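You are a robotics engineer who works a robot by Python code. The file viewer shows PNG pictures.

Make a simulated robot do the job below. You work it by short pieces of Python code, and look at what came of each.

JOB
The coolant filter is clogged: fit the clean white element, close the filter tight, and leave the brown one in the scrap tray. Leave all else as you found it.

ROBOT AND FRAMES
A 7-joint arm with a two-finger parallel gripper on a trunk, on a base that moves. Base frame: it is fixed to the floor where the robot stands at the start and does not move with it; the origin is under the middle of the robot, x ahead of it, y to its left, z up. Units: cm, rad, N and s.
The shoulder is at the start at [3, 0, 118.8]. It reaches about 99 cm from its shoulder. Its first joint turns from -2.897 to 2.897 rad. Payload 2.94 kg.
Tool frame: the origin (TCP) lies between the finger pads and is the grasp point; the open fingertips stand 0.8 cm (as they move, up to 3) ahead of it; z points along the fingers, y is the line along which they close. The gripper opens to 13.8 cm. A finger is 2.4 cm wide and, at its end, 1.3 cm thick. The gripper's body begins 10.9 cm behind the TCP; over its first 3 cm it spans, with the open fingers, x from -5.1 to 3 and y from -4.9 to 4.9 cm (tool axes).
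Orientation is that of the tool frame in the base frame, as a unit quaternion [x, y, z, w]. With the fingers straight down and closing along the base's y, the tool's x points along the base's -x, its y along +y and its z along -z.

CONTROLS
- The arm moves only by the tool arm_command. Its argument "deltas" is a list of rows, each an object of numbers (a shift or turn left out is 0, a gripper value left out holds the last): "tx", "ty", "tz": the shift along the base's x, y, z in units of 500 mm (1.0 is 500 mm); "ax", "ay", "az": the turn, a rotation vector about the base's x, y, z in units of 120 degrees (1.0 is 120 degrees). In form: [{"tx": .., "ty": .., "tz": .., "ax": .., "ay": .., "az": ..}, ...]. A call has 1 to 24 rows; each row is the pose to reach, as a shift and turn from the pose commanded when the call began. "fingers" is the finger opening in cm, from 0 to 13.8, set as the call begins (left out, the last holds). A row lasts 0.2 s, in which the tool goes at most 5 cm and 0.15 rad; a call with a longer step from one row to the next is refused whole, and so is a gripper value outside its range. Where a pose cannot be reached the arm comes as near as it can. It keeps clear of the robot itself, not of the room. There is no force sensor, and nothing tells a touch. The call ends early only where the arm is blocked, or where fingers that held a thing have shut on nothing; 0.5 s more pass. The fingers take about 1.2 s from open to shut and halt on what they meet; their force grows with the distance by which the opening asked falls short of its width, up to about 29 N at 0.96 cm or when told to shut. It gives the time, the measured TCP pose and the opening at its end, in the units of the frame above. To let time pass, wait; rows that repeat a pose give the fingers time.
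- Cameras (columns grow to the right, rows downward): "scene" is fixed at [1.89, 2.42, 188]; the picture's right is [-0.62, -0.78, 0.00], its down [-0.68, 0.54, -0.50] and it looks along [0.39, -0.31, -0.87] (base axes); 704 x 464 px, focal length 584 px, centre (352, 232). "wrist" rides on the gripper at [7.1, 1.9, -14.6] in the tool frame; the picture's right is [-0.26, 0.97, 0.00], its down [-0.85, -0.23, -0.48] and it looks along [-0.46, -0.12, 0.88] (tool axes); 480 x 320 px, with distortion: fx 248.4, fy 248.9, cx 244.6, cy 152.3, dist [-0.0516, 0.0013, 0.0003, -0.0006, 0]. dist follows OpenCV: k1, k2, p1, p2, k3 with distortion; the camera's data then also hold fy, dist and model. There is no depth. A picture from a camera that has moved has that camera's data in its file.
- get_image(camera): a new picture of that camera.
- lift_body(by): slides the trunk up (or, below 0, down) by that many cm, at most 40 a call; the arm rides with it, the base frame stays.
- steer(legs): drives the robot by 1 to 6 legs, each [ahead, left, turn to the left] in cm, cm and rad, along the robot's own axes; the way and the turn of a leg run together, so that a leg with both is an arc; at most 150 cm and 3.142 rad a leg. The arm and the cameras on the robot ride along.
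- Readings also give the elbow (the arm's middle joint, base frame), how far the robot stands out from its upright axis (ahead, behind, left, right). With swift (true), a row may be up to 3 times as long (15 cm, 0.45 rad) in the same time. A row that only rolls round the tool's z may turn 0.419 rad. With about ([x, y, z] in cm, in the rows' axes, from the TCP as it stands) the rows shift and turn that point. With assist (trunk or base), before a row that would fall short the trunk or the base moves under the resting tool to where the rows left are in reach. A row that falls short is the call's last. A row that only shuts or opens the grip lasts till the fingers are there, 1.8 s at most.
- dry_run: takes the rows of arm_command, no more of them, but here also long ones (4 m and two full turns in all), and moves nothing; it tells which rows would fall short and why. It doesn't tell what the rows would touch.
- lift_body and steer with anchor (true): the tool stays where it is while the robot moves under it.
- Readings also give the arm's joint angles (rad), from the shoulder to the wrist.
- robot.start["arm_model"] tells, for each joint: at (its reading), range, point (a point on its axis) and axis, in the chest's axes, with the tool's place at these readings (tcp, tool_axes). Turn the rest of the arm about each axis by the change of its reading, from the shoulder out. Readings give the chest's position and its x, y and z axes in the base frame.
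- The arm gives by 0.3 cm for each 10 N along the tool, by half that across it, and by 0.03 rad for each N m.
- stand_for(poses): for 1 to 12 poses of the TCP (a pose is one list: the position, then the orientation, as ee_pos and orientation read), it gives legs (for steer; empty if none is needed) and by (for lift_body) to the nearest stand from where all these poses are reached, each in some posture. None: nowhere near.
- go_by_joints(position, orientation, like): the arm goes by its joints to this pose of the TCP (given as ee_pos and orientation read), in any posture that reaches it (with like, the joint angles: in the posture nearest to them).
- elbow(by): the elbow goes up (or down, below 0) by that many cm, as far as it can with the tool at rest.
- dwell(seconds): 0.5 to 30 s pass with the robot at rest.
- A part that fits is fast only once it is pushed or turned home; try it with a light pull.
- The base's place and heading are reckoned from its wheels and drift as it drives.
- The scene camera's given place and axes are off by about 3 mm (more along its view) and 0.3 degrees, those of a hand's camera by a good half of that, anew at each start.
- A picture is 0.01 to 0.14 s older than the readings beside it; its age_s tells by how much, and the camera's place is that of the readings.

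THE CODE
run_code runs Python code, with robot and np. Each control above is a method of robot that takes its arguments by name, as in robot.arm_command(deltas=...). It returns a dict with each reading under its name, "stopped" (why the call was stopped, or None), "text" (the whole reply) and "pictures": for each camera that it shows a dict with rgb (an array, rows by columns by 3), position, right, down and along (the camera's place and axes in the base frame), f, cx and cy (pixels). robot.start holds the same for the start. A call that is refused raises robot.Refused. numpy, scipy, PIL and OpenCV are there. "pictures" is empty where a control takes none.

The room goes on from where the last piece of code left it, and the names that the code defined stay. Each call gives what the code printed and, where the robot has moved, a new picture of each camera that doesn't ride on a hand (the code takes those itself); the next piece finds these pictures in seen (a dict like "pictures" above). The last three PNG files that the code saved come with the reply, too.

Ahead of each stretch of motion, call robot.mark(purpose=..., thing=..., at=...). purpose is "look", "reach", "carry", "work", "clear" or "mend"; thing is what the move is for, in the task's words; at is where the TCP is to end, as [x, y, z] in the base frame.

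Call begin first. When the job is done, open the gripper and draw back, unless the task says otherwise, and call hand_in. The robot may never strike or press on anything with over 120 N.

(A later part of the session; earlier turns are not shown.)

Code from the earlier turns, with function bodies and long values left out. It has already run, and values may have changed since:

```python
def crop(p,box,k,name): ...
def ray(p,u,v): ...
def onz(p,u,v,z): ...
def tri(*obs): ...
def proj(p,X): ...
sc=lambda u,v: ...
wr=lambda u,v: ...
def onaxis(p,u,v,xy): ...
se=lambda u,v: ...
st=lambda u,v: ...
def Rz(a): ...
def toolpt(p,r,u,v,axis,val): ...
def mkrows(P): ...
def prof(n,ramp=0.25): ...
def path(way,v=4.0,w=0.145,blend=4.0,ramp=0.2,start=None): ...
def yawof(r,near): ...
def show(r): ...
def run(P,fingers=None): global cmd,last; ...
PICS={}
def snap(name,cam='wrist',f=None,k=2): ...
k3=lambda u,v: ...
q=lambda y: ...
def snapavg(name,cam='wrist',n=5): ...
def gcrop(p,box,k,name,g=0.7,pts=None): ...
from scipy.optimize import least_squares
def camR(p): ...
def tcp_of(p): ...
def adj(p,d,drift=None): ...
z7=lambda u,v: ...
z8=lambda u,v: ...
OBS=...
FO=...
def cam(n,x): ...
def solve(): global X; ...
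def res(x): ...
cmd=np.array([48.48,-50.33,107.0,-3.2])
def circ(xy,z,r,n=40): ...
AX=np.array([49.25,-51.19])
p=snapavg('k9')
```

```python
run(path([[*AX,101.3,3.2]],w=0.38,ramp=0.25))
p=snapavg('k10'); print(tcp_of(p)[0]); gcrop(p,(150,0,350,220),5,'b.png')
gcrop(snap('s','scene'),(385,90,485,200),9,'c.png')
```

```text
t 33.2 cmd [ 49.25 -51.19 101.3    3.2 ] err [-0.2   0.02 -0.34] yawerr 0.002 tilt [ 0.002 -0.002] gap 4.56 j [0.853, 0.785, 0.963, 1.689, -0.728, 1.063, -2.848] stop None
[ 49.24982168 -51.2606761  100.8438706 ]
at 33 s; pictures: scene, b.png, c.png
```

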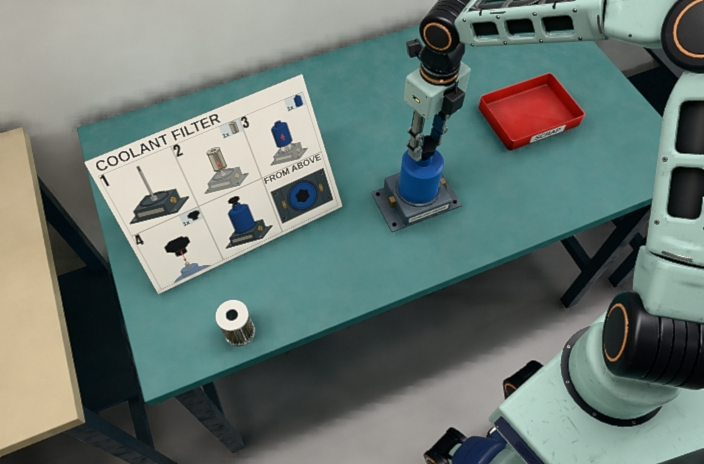

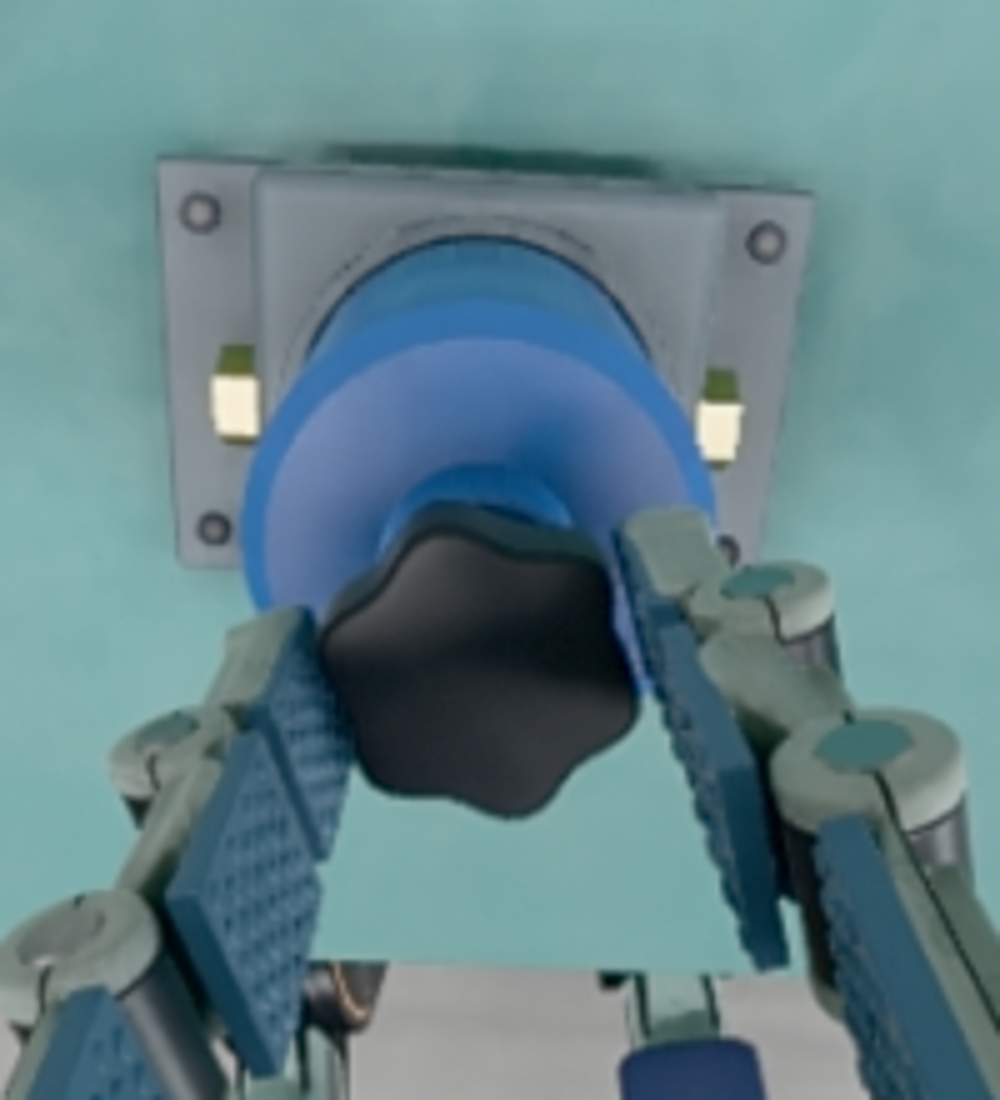

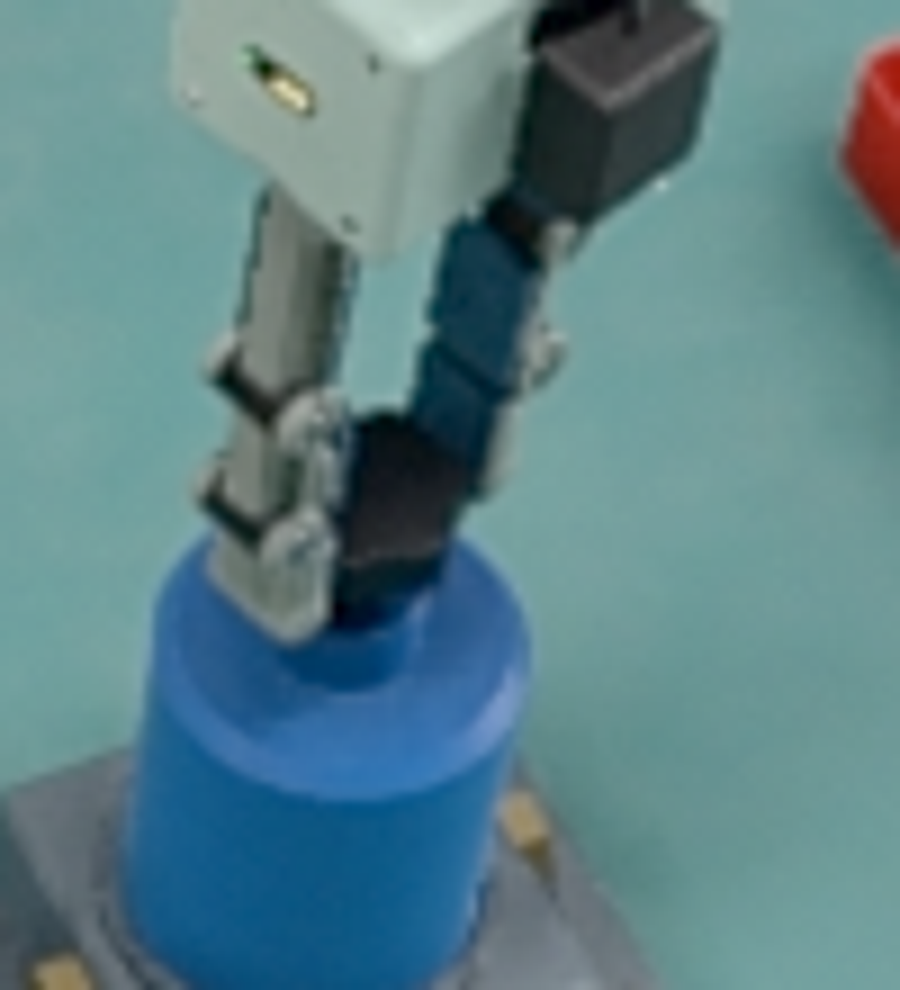

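```python
def zmeas(p): return (tcp_of(p)[0][2]+p['r']['ee_pos'][2])/2
run([cmd],fingers=6.2)
run(path([[*AX,100.93,3.2-2*np.pi]],w=0.41,ramp=0.15))
run([cmd],fingers=0)
run(path([[*AX,101.35,cmd[3]+np.pi]],w=0.38,ramp=0.25))
p=snapavg('k11'); print(tcp_of(p)[0],zmeas(p)); gcrop(p,(150,0,350,220),5,'b.png')
```

```text
t 33.8 cmd [ 49.25 -51.19 101.3    3.2 ] err [-0.05  0.04 -0.04] yawerr 0.002 tilt [ 0.004 -0.002] gap 6.19 j [0.866, 0.792, 0.988, 1.686, -0.74, 1.079, -2.841] stop None
t 37.8 cmd [ 49.25  -51.19  100.93   -3.083] err [ 0.04 -0.09  0.09] yawerr 0.002 tilt [-0.002 -0.004] gap 6.19 j [-0.14, 0.604, -0.445, 1.681, 0.307, 0.927, 2.662] stop None
t 38.8 cmd [ 49.25  -51.19  100.93   -3.083] err [-0.2  -0.05  0.1 ] yawerr 0.004 tilt [0. 0.] gap 4.55 j [-0.138, 0.602, -0.443, 1.684, 0.309, 0.925, 2.66] stop None
t 41.4 cmd [ 49.25  -51.19  101.35    0.058] err [-0.02 -0.08 -0.34] yawerr 0.006 tilt [ 0.    -0.002] gap 4.55 j [0.387, 0.576, 0.267, 1.682, -0.182, 0.908, -0.11] stop None
[ 49.32395055 -51.12680847 100.90532581] 100.95766290730324
at 41 s; pictures: scene, b.png
```

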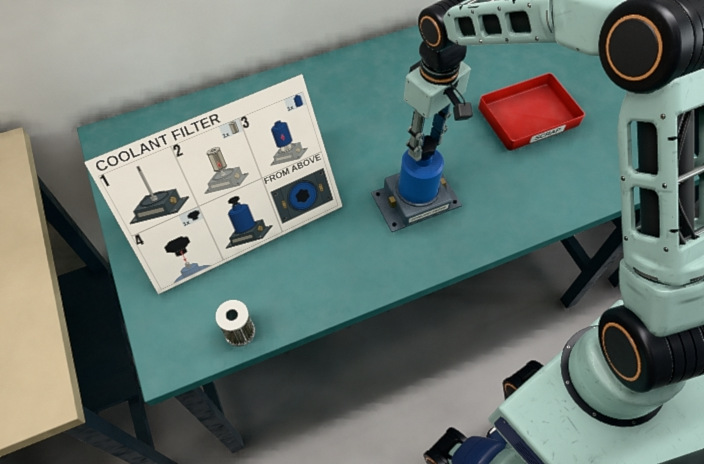

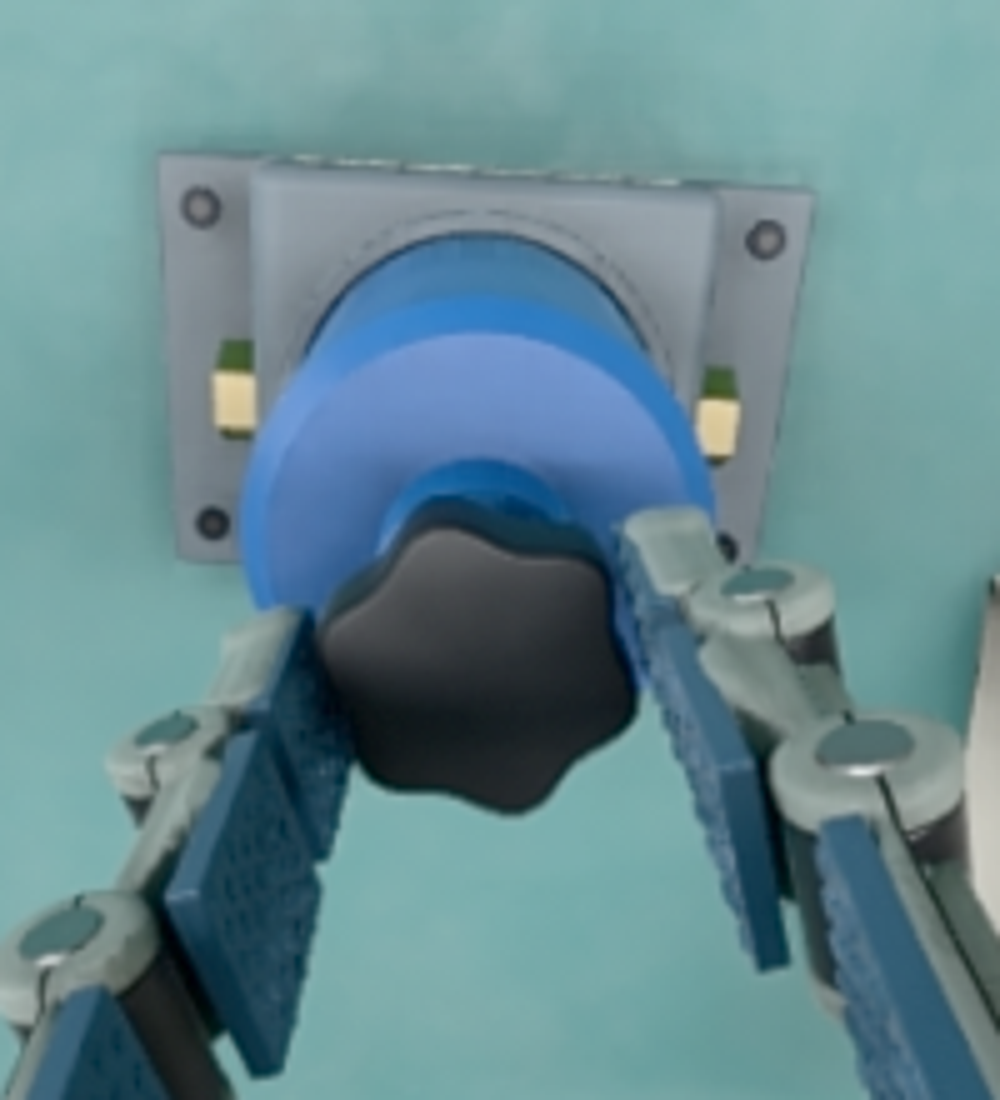

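```python
run(path([[*AX,101.45,3.25]],w=0.38,ramp=0.25))
p=snapavg('k12'); print(tcp_of(p)[0],zmeas(p)); gcrop(p,(150,0,350,220),5,'b.png')
gcrop(snap('s','scene'),(385,90,485,200),9,'c.png')
```

```text
t 43.9 cmd [ 49.25 -51.19 101.45   3.25] err [-0.05  0.05 -0.48] yawerr -0.0 tilt [-0.002 -0.   ] gap 4.55 j [0.86, 0.794, 0.981, 1.682, -0.737, 1.08, -2.894] stop None
[ 49.16250528 -51.15673724 101.05450998] 101.01225499117908
at 44 s; pictures: scene, b.png, c.png
```

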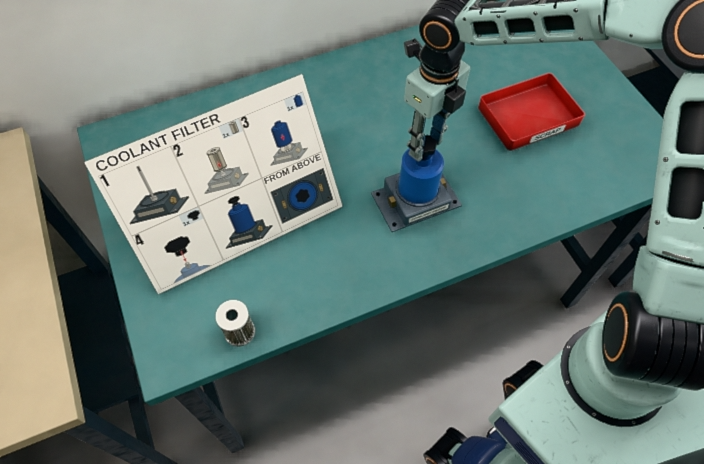

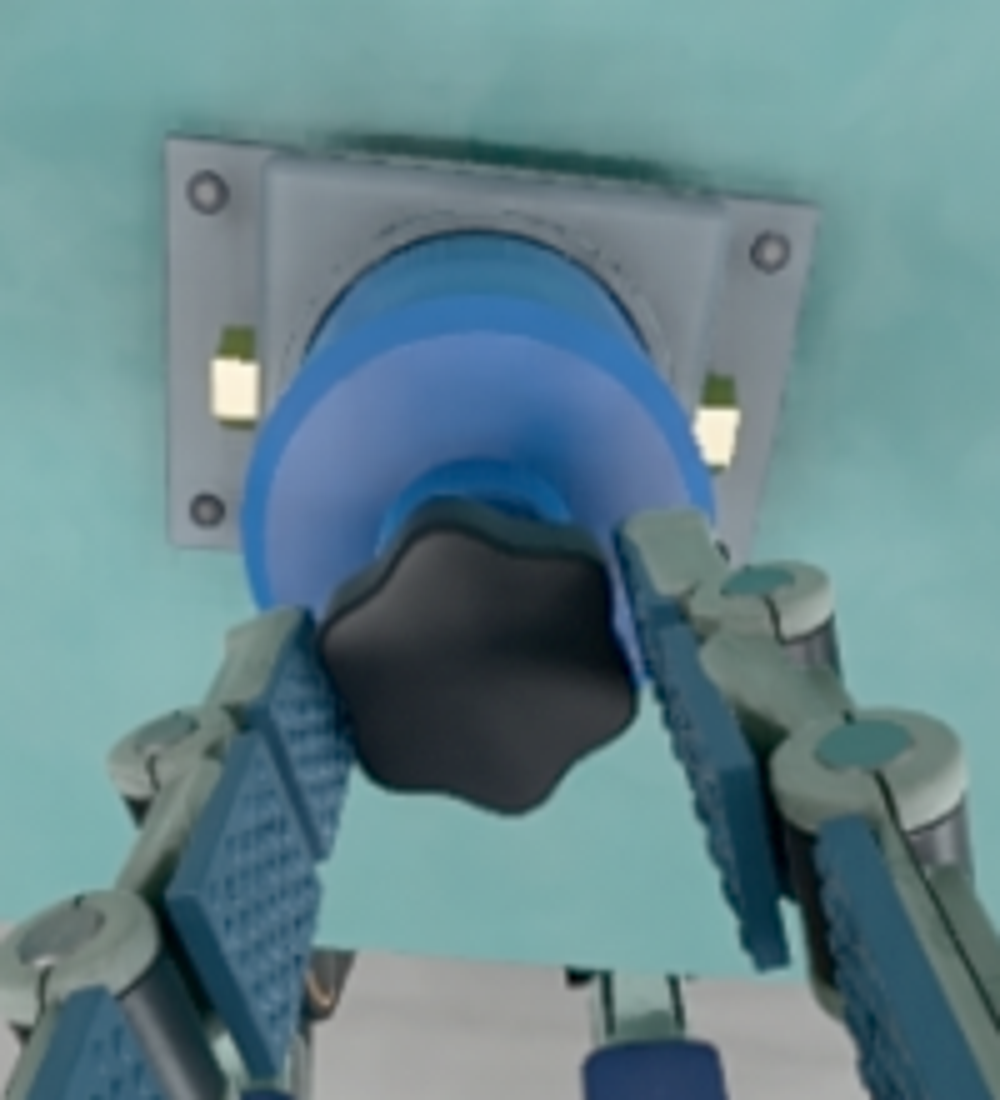

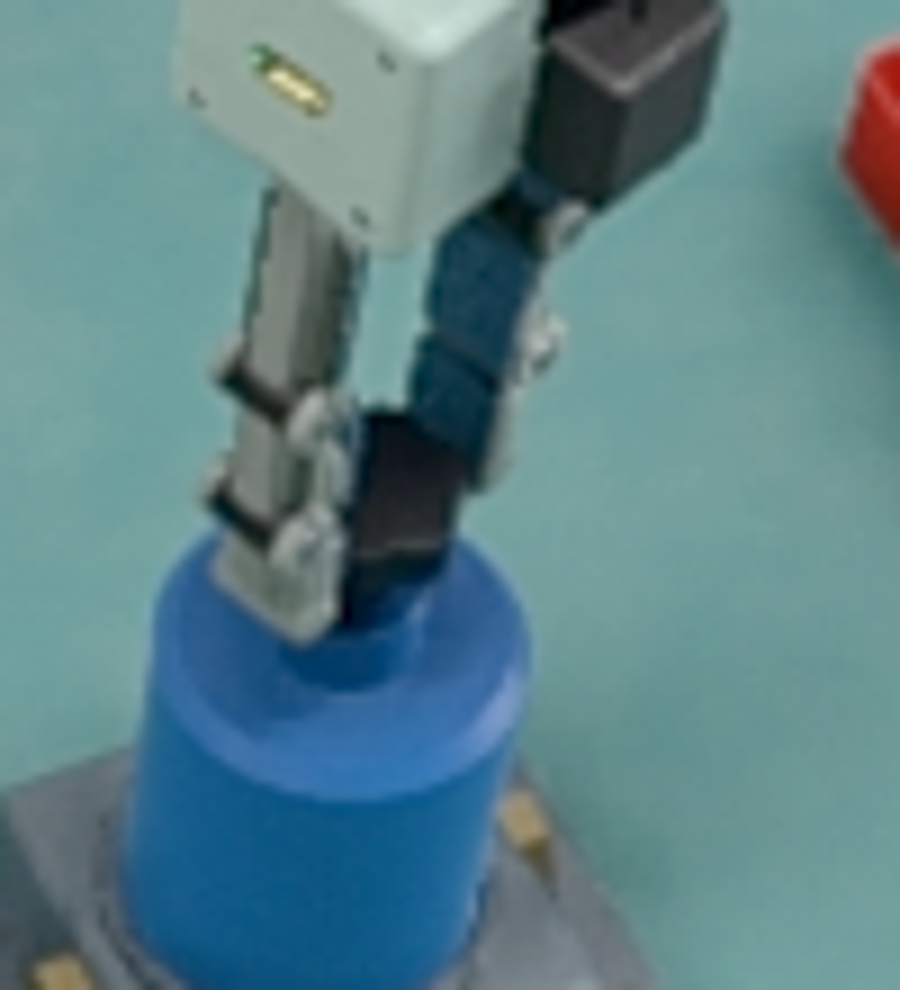

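```python
from scipy.ndimage import map_coordinates, gaussian_filter
def edgefit(img,P0,N,span=3,sig=0.6):
    g=np.stack([gaussian_filter(img[...,k].astype(float),sig) for k in range(3)],-1); t=np.arange(-span,span+.01,.1); out=[];st=[]
    for q,n in zip(P0,N):
        xy=q[None]+t[:,None]*n[None]-.5
        v=np.stack([map_coordinates(g[...,k],[xy[:,1],xy[:,0]],order=3,prefilter=False) for k in range(3)],1)
        d=np.linalg.norm(np.gradient(v,axis=0),axis=1); i=d.argmax(); w_=np.clip(d-.7*d[i],0,None)*(abs(t-t[i])<1.5)
        out.append(q+n*(w_@t)/w_.sum()); st.append(d[i] if 2<i<len(t)-3 else 0)
    return np.array(out),np.array(st)
for n in ['k4','k5','k6','k7','k8','k9','k10','k11','k12']:
    im=PICS[n]['rgb']; e=lambda u,v:edgefit(im,np.array([[u+d,v] for d in (-2,-1,0,1,2)],float),np.array([[0,1.]]*5))[0][:,1].mean().round(2)
    print(n,PICS[n]['cmd'][2:].round(2),round(zmeas(PICS[n]),2),'knob',e(252.5,163.6),'neck',e(246,92.6),'bowl',e(246,67.5),'foot',e(246,46.8))
```

```text
k4 [100.7   -3.41] 100.67 knob 164.51 neck 90.03 bowl 68.82 foot 46.81
k5 [100.85  -0.27] 100.68 knob 164.3 neck 93.48 bowl 68.21 foot 46.87
k6 [101.1   2.6] 100.69 knob 164.43 neck 92.28 bowl 68.28 foot 46.98
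k7 [101.1   3.3] 100.73 knob 164.37 neck 93.19 bowl 68.41 foot 46.9
k8 [100.8   -2.98] 100.73 knob 164.07 neck 92.92 bowl 67.99 foot 47.02
k9 [101.2    0.16] 100.88 knob 163.89 neck 92.52 bowl 67.79 foot 46.45
k10 [101.3   3.2] 100.9 knob 163.94 neck 92.46 bowl 67.69 foot 46.71
k11 [101.35   0.06] 100.96 knob 163.12 neck 91.58 bowl 66.62 foot 46.03
k12 [101.45   3.25] 101.01 knob 163.21 neck 91.22 bowl 66.33 foot 45.43
at 44 s; pictures: none, as the robot has not moved
```

```python
TOT=19.23
def unscrew(i):
    global TOT
    zg=100.62+TOT/2/np.pi*0.125
    run([cmd],fingers=6.2)
    run(path([[*AX,zg,cmd[3]-2*np.pi]],w=0.41,ramp=0.15))
    run([cmd],fingers=0)
    for h in (0,1):
        run(path([[*AX,zg+0.42+0.07*h,cmd[3]+np.pi]],w=0.38,ramp=0.25)); TOT+=np.pi
        p=snapavg(f'u{i}{h}',n=2); print('turns',TOT/2/np.pi,tcp_of(p)[0],zmeas(p))
        if zmeas(p)>cmd[2]-0.2: print('free?'); break
    gcrop(p,(150,0,350,220),5,'b.png'); gcrop(snap('s','scene'),(385,90,485,200),9,'c.png')
unscrew(4)
```

```text
t 44.7 cmd [ 49.25 -51.19 101.45   3.25] err [-0.05  0.01 -0.06] yawerr -0.0 tilt [-0.002 -0.   ] gap 6.22 j [0.86, 0.791, 0.983, 1.677, -0.733, 1.087, -2.896] stop None
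t 48.7 cmd [ 49.25  -51.19  101.003  -3.033] err [-0.08  0.   -0.06] yawerr 0.002 tilt [0.006 0.   ] gap 6.22 j [-0.129, 0.597, -0.431, 1.689, 0.304, 0.916, 2.615] stop None
t 49.8 cmd [ 49.25  -51.19  101.003  -3.033] err [-0.07  0.02 -0.04] yawerr 0.002 tilt [0.006 0.   ] gap 4.58 j [-0.129, 0.597, -0.431, 1.689, 0.304, 0.916, 2.613] stop None
t 52.4 cmd [ 49.25  -51.19  101.423   0.108] err [-0.11 -0.06 -0.47] yawerr 0.002 tilt [-0.002 -0.   ] gap 4.58 j [0.394, 0.578, 0.276, 1.682, -0.19, 0.911, -0.15] stop None
turns 3.5605495556571474 [ 49.23916155 -51.16419975 101.07225027] 101.01112513446019
t 55.1 cmd [ 49.25  -51.19  101.493   3.25 ] err [-0.04 -0.09 -0.06] yawerr 0.008 tilt [-0.     0.002] gap 4.58 j [0.866, 0.791, 0.988, 1.679, -0.733, 1.086, -2.904] stop None
turns 4.060549555657148 [ 49.2749368  -51.17778736 101.45295033] 101.44147516444363
free?
at 55 s; pictures: scene, b.png, c.png
```

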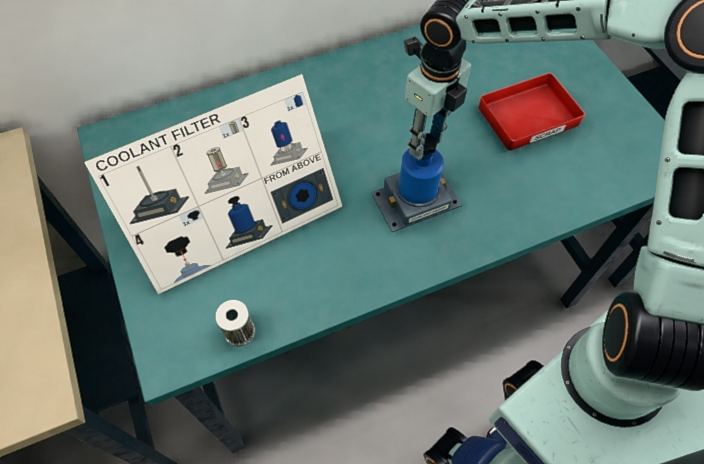

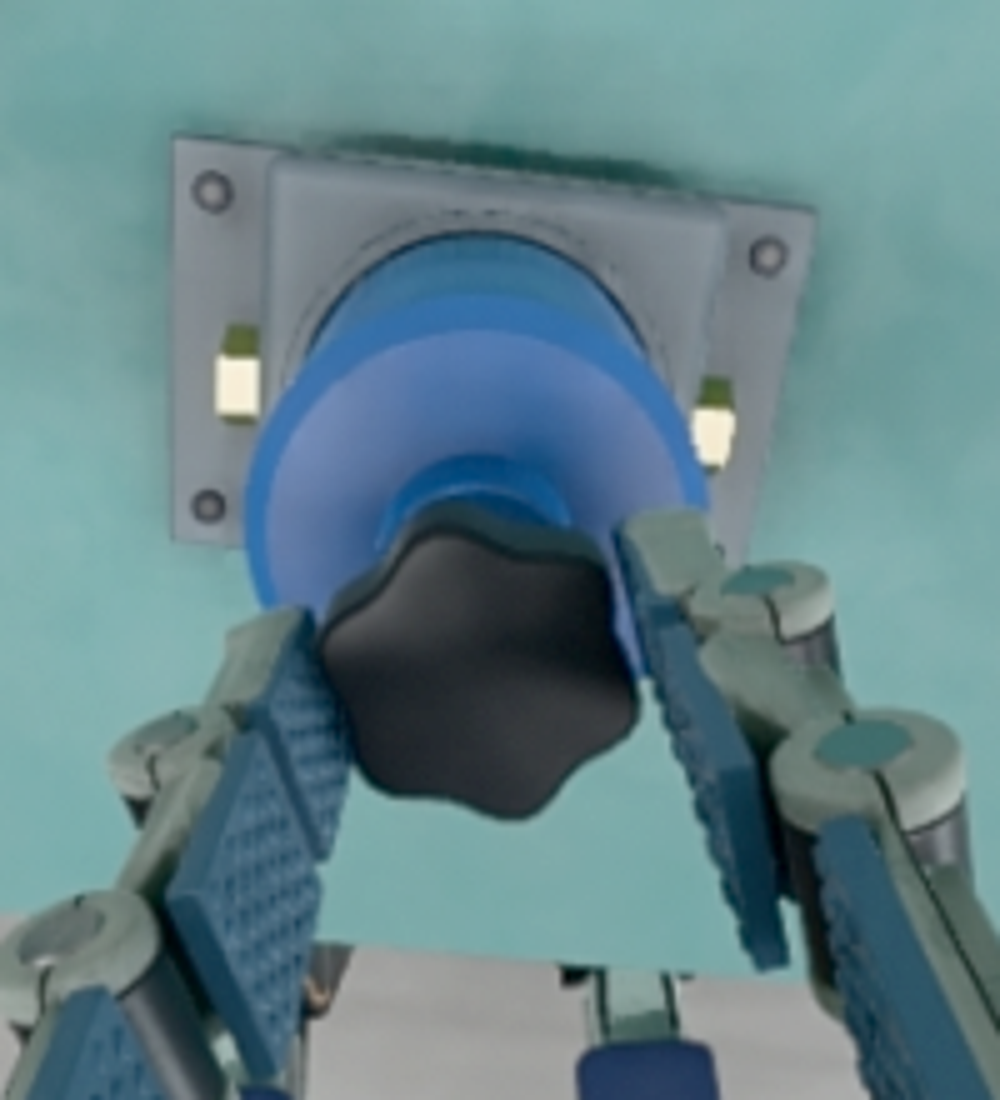

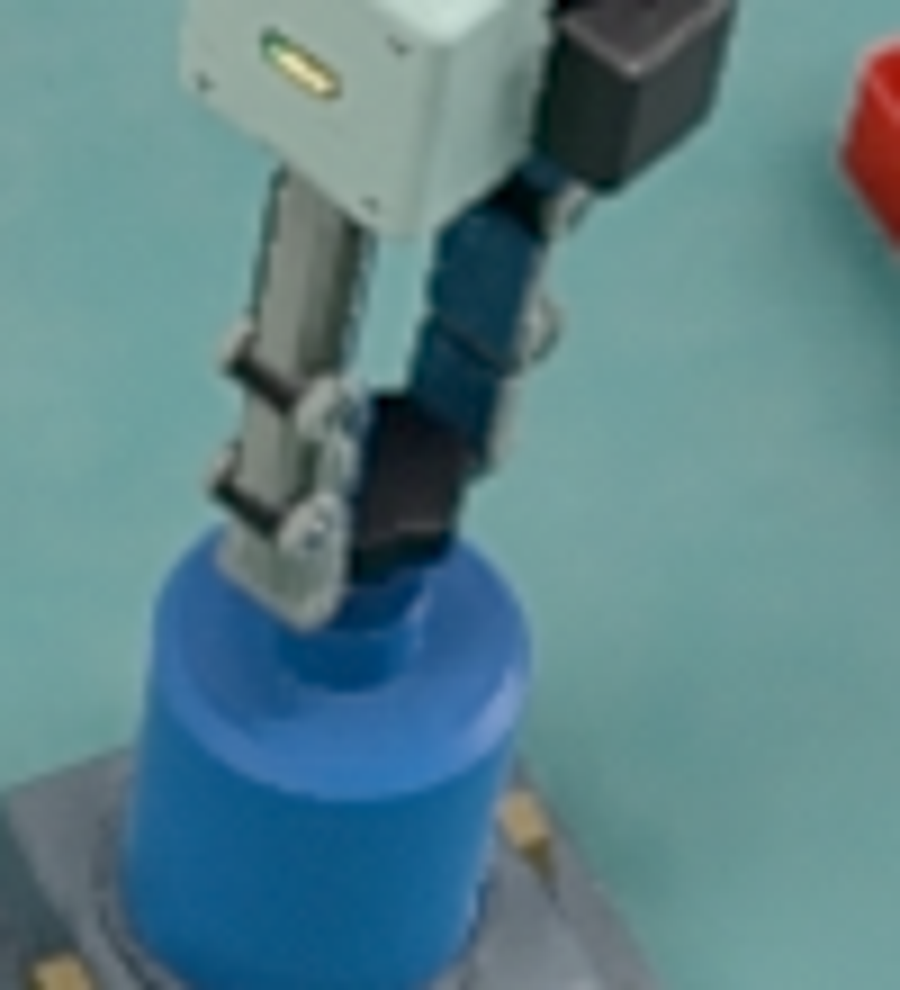

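```python
z5=lambda u,v:(150+u/5,v/5); z5b=lambda u,v:(150+u/5,20+v/5)
OBS+=[('k4',(1,1),z5b(168,214)),('k4',(1,-1),z5b(715,47)),('k4',(-1,-1),z5b(773,367)),
('k5',(-1,-1),z5b(168,211)),('k5',(-1,1),z5b(715,48)),('k5',(1,1),z5b(772,369)),
('k6',(1,1),z5b(169,301)),('k6',(-1,-1),z5b(790,287)),
('k7',(1,1),z5(218,182)),('k7',(1,-1),z5(780,274)),('k7',(-1,1),z5(199,501)),
('k8',(1,1),z5(219,186)),('k8',(1,-1),z5(780,275)),('k8',(-1,1),z5(201,505)),
('k9',(-1,-1),z5(215,181)),('k9',(-1,1),z5(777,271)),('k9',(1,-1),z5(198,501)),
('k10',(1,1),z5(200,213)),('k10',(1,-1),z5(766,242)),('k10',(-1,1),z5(214,528)),
('k11',(-1,-1),z5(201,207)),('k11',(-1,1),z5(765,239)),('k11',(1,-1),z5(212,523)),
('u41',(1,1),z5(212,191)),('u41',(1,-1),z5(768,256)),('u41',(-1,1),z5(209,506))]
names=sorted({o[0] for o in OBS}-{'S0'})
# table front edge points
EO=[]
for n,pts in [('k1',[(100/3,542/3),(300/3,533/3),(750/3,511/3),(900/3,500/3),(1250/3,480/3),(1400/3,471/3)]),('k2',[(100/3,541/3),(300/3,532/3),(790/3,506/3),(1250/3,480/3),(1400/3,471/3)]),('k8',[z5(400,962),z5(740,1007)]),('k10',[z5(480,966),z5(720,973)]),('W0',[(200,163),(280,162.5),(360,162)]),('S0',[(200,380.5),(300,341.5),(400,302),(500,263)])]:
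    E,st_=edgefit(PICS[n]['rgb'],np.array(pts,float),np.array([[0,1.]]*len(pts)),span=2.5); EO+=[(n,e) for e,t in zip(E,st_) if t>0]
def res2(x):
    cx,cy,th,a,b,zb,zk,ft,fl,fw,fg,fw2,fg2,zt,en,eth=x[15:31]
    r=[x[:3]/.2,x[3:6]/.0035,x[6:9]/[.3,.3,.6],x[9:12]/.005,x[12:15]/[3,3,.01],[(fw-1.2)/.1,(fg-3.75)/.1,(fw2-1.2)/.1,(fg2-3.75)/.2]]
    cams={'S0':cam('S0',x)}
    for i,n in enumerate(names):
        d=x[31+6*i:37+6*i]; cams[n]=adj(cam(n,x),d); r+=[d[:3]/.07,d[3:]/.002]
    for n,k,uv in OBS:
        X=[cx,cy,zk] if k=='knob' else np.array([cx,cy,zb])+Rz(th)@[k[0]*a,k[1]*b,0]
        r.append((proj(cams[n],X)[0]-uv)/.3)
    t,R=tcp_of(PICS['k2']);c2=cam('k2',x)
    for sx,sy,l,uv in FO: r.append((proj(c2,t+R@[sx*(fw2 if l else fw),sy*(fg2 if l else fg),ft-l*fl])[0]-uv)/.6)
    for sx,uv in [(1,(385+55.7,70+49.3)),(-1,(385+63.7,70+57))]: r.append((proj(cams['S0'],t+R@[sx*fw,fg,ft])[0]-uv)/.7)
    r.append([(onz(cams[n],*e,zt)[:2]@[np.cos(eth),np.sin(eth)]-en)/.08 for n,e in EO])
    return np.concatenate(r)
o=least_squares(res2,np.r_[X[:28],80.5,40.3,-.27,np.zeros(6*len(names))]);X=o.x;sd=np.sqrt(np.diag(np.linalg.inv(o.jac.T@o.jac)))
print(o.cost,len(o.fun)-len(X));print(X[:15].round(3));print(sd[:15].round(3));print(X[15:31].round(3));print(sd[15:31].round(3));print(o.fun[-len(EO):].round(1))
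```

```text
22.530071078055713 116
[-0.06   0.163  0.131 -0.001 -0.     0.    -0.31  -0.216  0.109  0.002  0.001 -0.006  0.529  1.071  0.004]
[0.03  0.108 0.174 0.002 0.001 0.002 0.242 0.257 0.425 0.002 0.002 0.003 0.089 0.085 0.002]
[ 49.242 -51.186  -0.256   4.204   7.302  81.188  99.641   2.16    3.292   1.164   3.808   1.129   3.956  80.373  40.582  -0.256]
[0.032 0.032 0.002 0.021 0.034 0.272 0.228 0.228 0.069 0.024 0.035 0.022 0.036 0.257 0.122 0.003]
[-0.6  0.9 -0.6 -0.1  0.9 -0.6 -0.5  0.5  0.4  0.4 -0.6  0.4  0.6  1.1 -2.1 -0.1  0.1  0.3 -0.2 -0.3]
at 55 s; pictures: none, as the robot has not moved
```

```python
AX=np.array([49.25,-51.19]); ZT=80.37
KN=np.array([43.5,-34.0])
robot.mark(purpose='carry',thing='knob of the coolant filter (set aside)',at=[*KN,83.9])
P=path([[*AX,106.5,3.25],[45.2,-39,105,2.95],[*KN,97,2.7],[*KN,86.5,2.6]],v=3.5,blend=3,ramp=0.25);print(P.round(1))
run(P)
p=snapavg('kd');gcrop(p,(0,0,480,320),3,'a.png')
S=snapavg('s2','scene');cs=cam('s2',X)
gcrop(S,(385,125,465,215),12,'b.png',pts=np.vstack([proj(cs,circ(AX,z,r)) for z,r in [(97.1,1.5),(94.7,1.5),(94.2,4.2),(98.5,.4)]]))
u,v=proj(cs,[*KN,84])[0].astype(int);gcrop(S,(u-40,v-45,u+40,v+35),12,'c.png',pts=np.vstack([proj(cs,circ(KN,z,r)) for z,r in [(85.5,2.3),(83,1.0)]]))
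```

```text
[[ 49.2 -51.2 102.5   3.2]
 [ 49.2 -51.1 104.6   3.2]
 [ 48.5 -48.9 106.2   3.2]
 [ 47.4 -45.7 105.8   3.1]
 [ 46.4 -42.5 105.4   3. ]
 [ 45.3 -39.4 104.5   3. ]
 [ 44.6 -37.2 102.1   2.9]
 [ 44.  -35.4  99.3   2.8]
 [ 43.6 -34.2  96.1   2.7]
 [ 43.5 -34.   92.7   2.7]
 [ 43.5 -34.   89.6   2.6]
 [ 43.5 -34.   87.5   2.6]
 [ 43.5 -34.   86.5   2.6]]
t 58.2 cmd [ 43.5 -34.   86.5   2.6] err [-0.18 -0.13 -0.02] yawerr 0.001 tilt [-0.004  0.001] gap 4.58 j [0.347, 0.852, 0.641, 1.937, -0.84, 0.648, -1.759] stop None
at 58 s; pictures: scene, a.png, b.png, c.png
```

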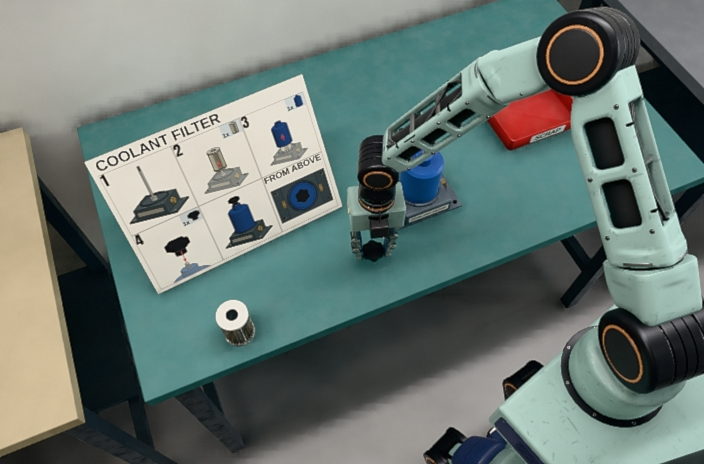

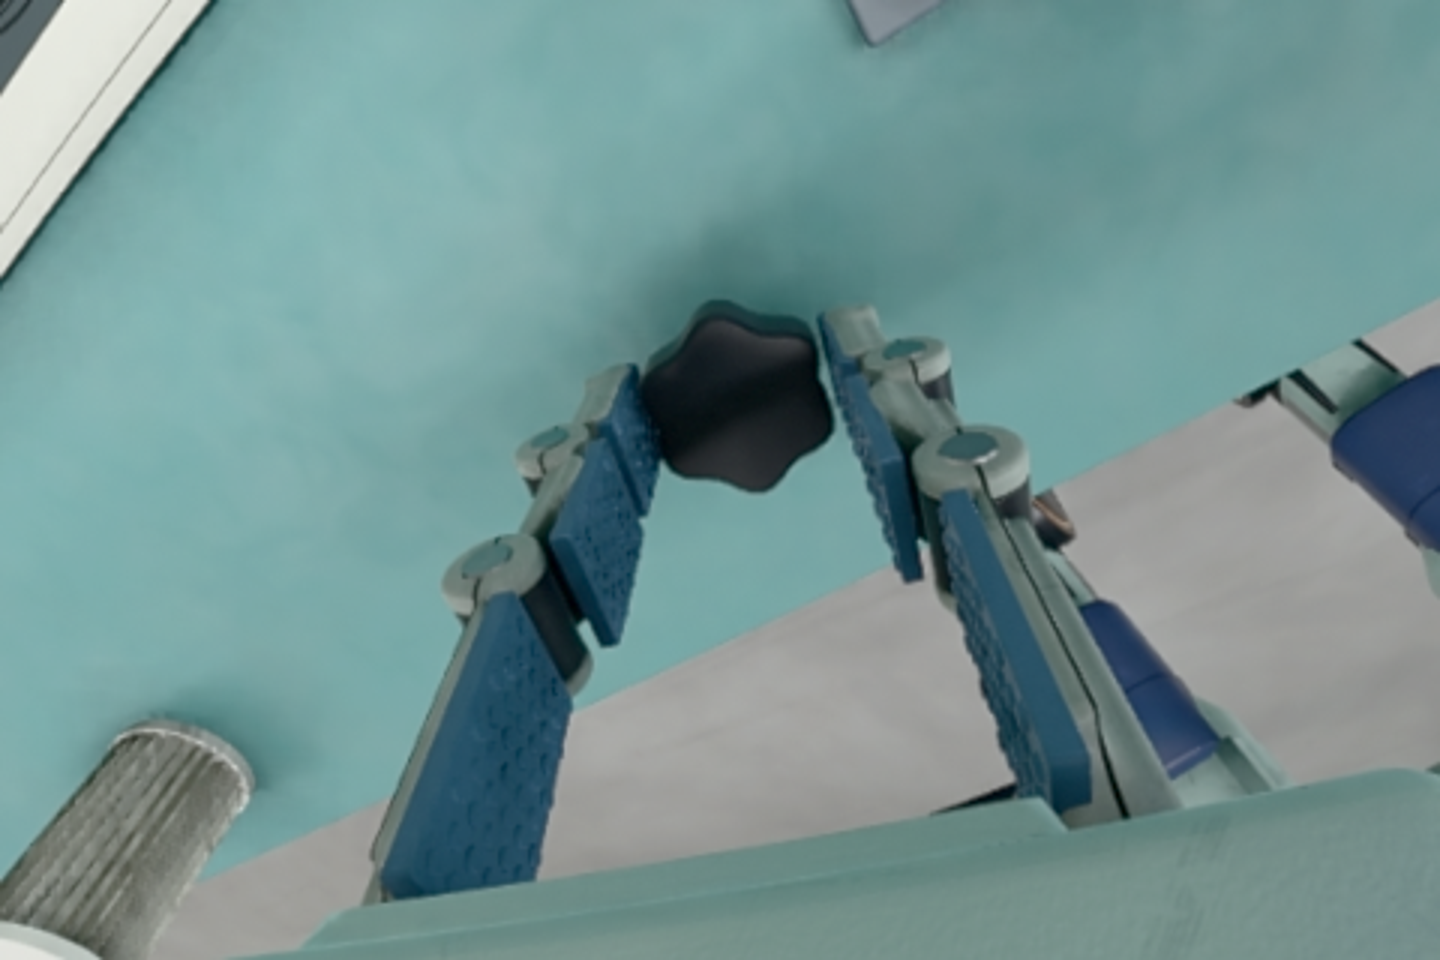

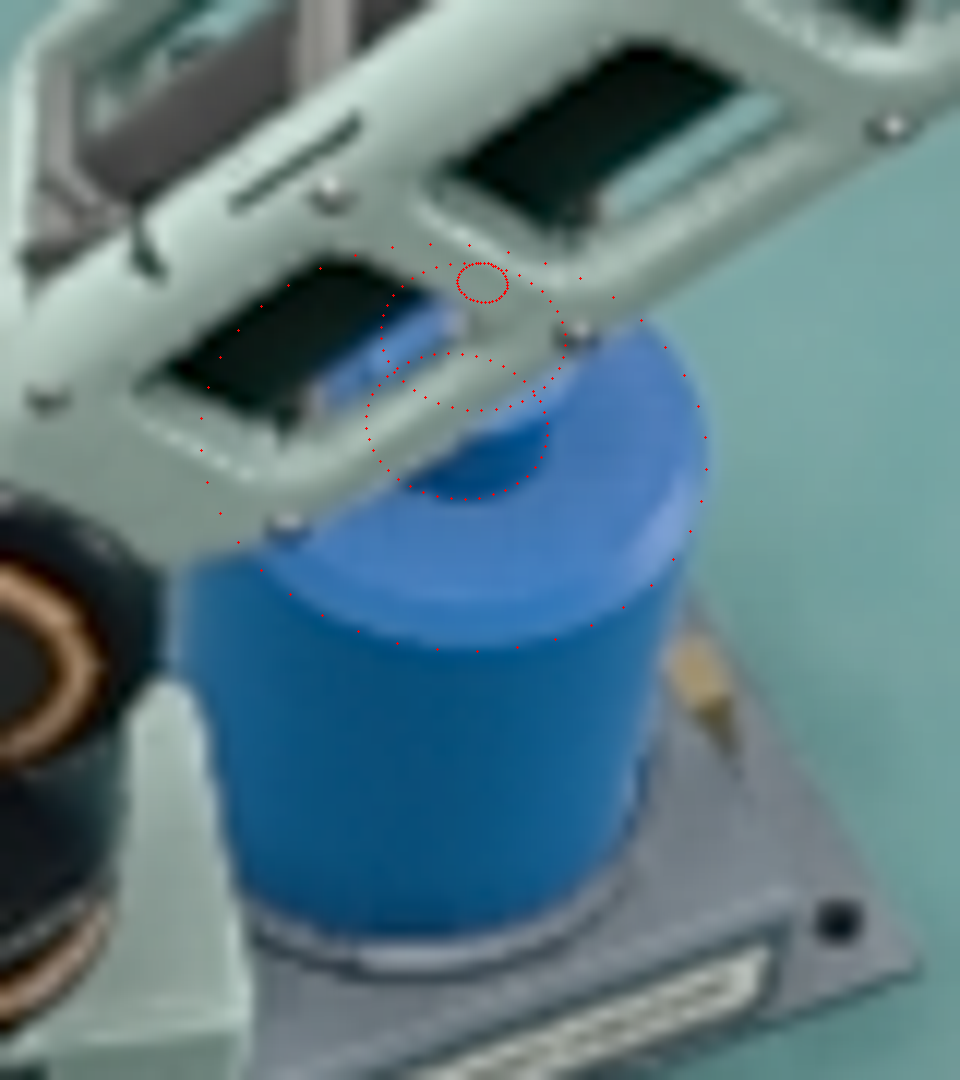

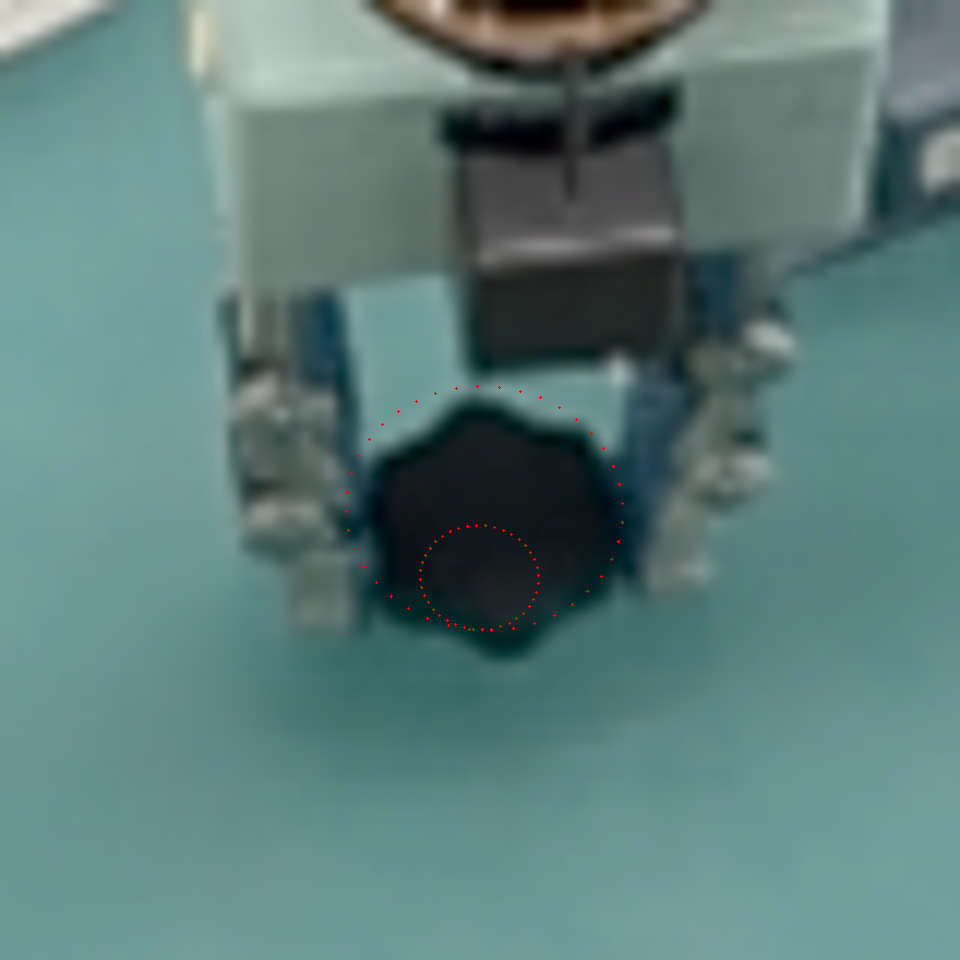

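```python
run(path([[*KN,84.15,2.6]],v=0.8,ramp=0.3))
p=snapavg('kd2',n=2);print(tcp_of(p)[0],zmeas(p));gcrop(p,(0,0,480,320),2,'a.png')
```

```text
t 59.3 cmd [ 43.5  -34.    84.15   2.6 ] err [-0.17 -0.07 -0.11] yawerr 0.001 tilt [-0.004  0.001] gap 4.58 j [0.312, 0.901, 0.595, 1.923, -0.878, 0.607, -1.73] stop None
[ 43.4668182  -34.1254088   83.93944904] 83.9897245206186
at 59 s; pictures: scene, a.png
```

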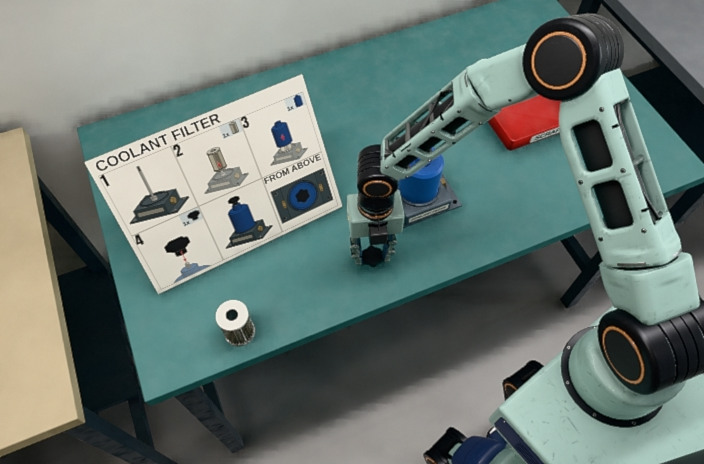

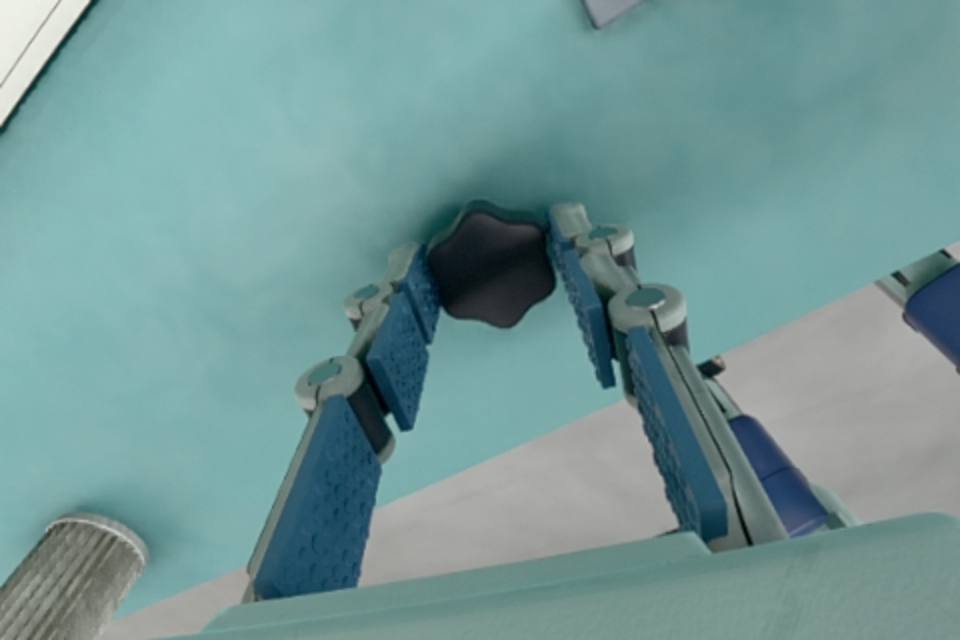

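```python
run(path([[*KN,83.7,2.6]],v=0.3,ramp=0.3))
p=snapavg('kd3',n=2);print(tcp_of(p)[0],zmeas(p))
for n,pts in [('kd',[(100,279),(220,224),(280,197),(370,155)]),('kd2',[(100,292),(220,237),(280,210),(355,175)]),('kd3',[(100,294),(220,240),(280,213),(355,178)])]:
    E,st_=edgefit(PICS[n]['rgb'],np.array(pts,float),np.array([[0,1.]]*len(pts)),span=5)
    nn=np.array([np.cos(X[30]),np.sin(X[30]),0]);zz=[]
    for e in E:
        o_,d=ray(cam(n,X),*e); zz.append((o_+d*(X[29]-o_@nn)/(d@nn))[2].round(2))
    print(n,zz)
```

```text
t 60.1 cmd [ 43.5 -34.   83.7   2.6] err [-0.19 -0.07  0.32] yawerr -0.001 tilt [ 0.001 -0.002] gap 4.58 j [0.305, 0.899, 0.59, 1.925, -0.883, 0.602, -1.721] stop None
[ 43.35480565 -34.0005404   84.13991272] 84.07995636166805
kd [np.float64(80.12), np.float64(80.12), np.float64(80.14), np.float64(80.14)]
kd2 [np.float64(80.04), np.float64(80.06), np.float64(80.04), np.float64(80.08)]
kd3 [np.float64(80.47), np.float64(80.44), np.float64(80.42), np.float64(80.44)]
at 60 s; pictures: scene
```

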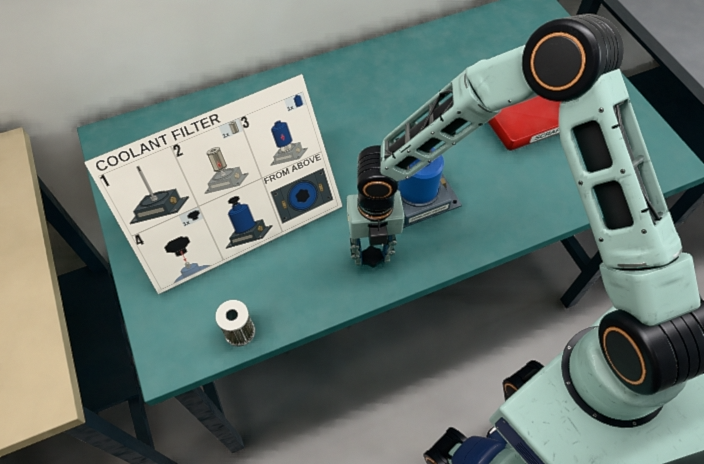

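```python
ZT=80.2
robot.mark(purpose='clear',thing='knob of the coolant filter',at=[*KN,92])
run([cmd],fingers=6.5)
p=snapavg('kd4',n=2);gcrop(p,(150,0,350,220),4,'a.png')
robot.mark(purpose='reach',thing='blue bowl of the coolant filter',at=[*AX,92.7])
P=path([[*KN,101,2.6],[46,-42,104,2.55],[*AX,104,2.5],[*AX,92.7,2.5]],v=3.5,blend=3.5,ramp=0.25);print(P.round(1))
run(P,fingers=11.5)
p=snapavg('b1');print(tcp_of(p)[0]);gcrop(p,(0,0,480,320),3,'b.png')
S=snapavg('s3','scene');gcrop(S,(340,110,480,290),6,'c.png')
```

```text
t 60.9 cmd [ 43.5 -34.   83.7   2.6] err [-0.14  0.02 -0.06] yawerr -0.001 tilt [ 0.001 -0.002] gap 6.49 j [0.3, 0.902, 0.581, 1.927, -0.892, 0.592, -1.712] stop None
[[ 43.5 -34.   84.6   2.6]
 [ 43.5 -34.   86.4   2.6]
 [ 43.5 -34.   89.1   2.6]
 [ 43.5 -34.   92.5   2.6]
 [ 43.5 -34.   95.9   2.6]
 [ 43.6 -34.3  99.3   2.6]
 [ 44.2 -36.4 101.8   2.6]
 [ 45.2 -39.4 103.    2.6]
 [ 46.2 -42.6 103.8   2.5]
 [ 47.4 -45.8 104.    2.5]
 [ 48.5 -49.  103.9   2.5]
 [ 49.2 -51.1 101.5   2.5]
 [ 49.2 -51.2  98.1   2.5]
 [ 49.2 -51.2  95.4   2.5]
 [ 49.2 -51.2  93.6   2.5]
 [ 49.2 -51.2  92.7   2.5]]
t 64.5 cmd [ 49.25 -51.19  92.7    2.5 ] err [-0.17 -0.1  -0.07] yawerr 0.007 tilt [-0.001 -0.004] gap 11.51 j [0.7, 0.843, 0.712, 1.719, -0.709, 0.855, -2.169] stop None
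[ 49.20009923 -51.35270166  92.46390785]
at 64 s; pictures: scene, a.png, b.png, c.png
```

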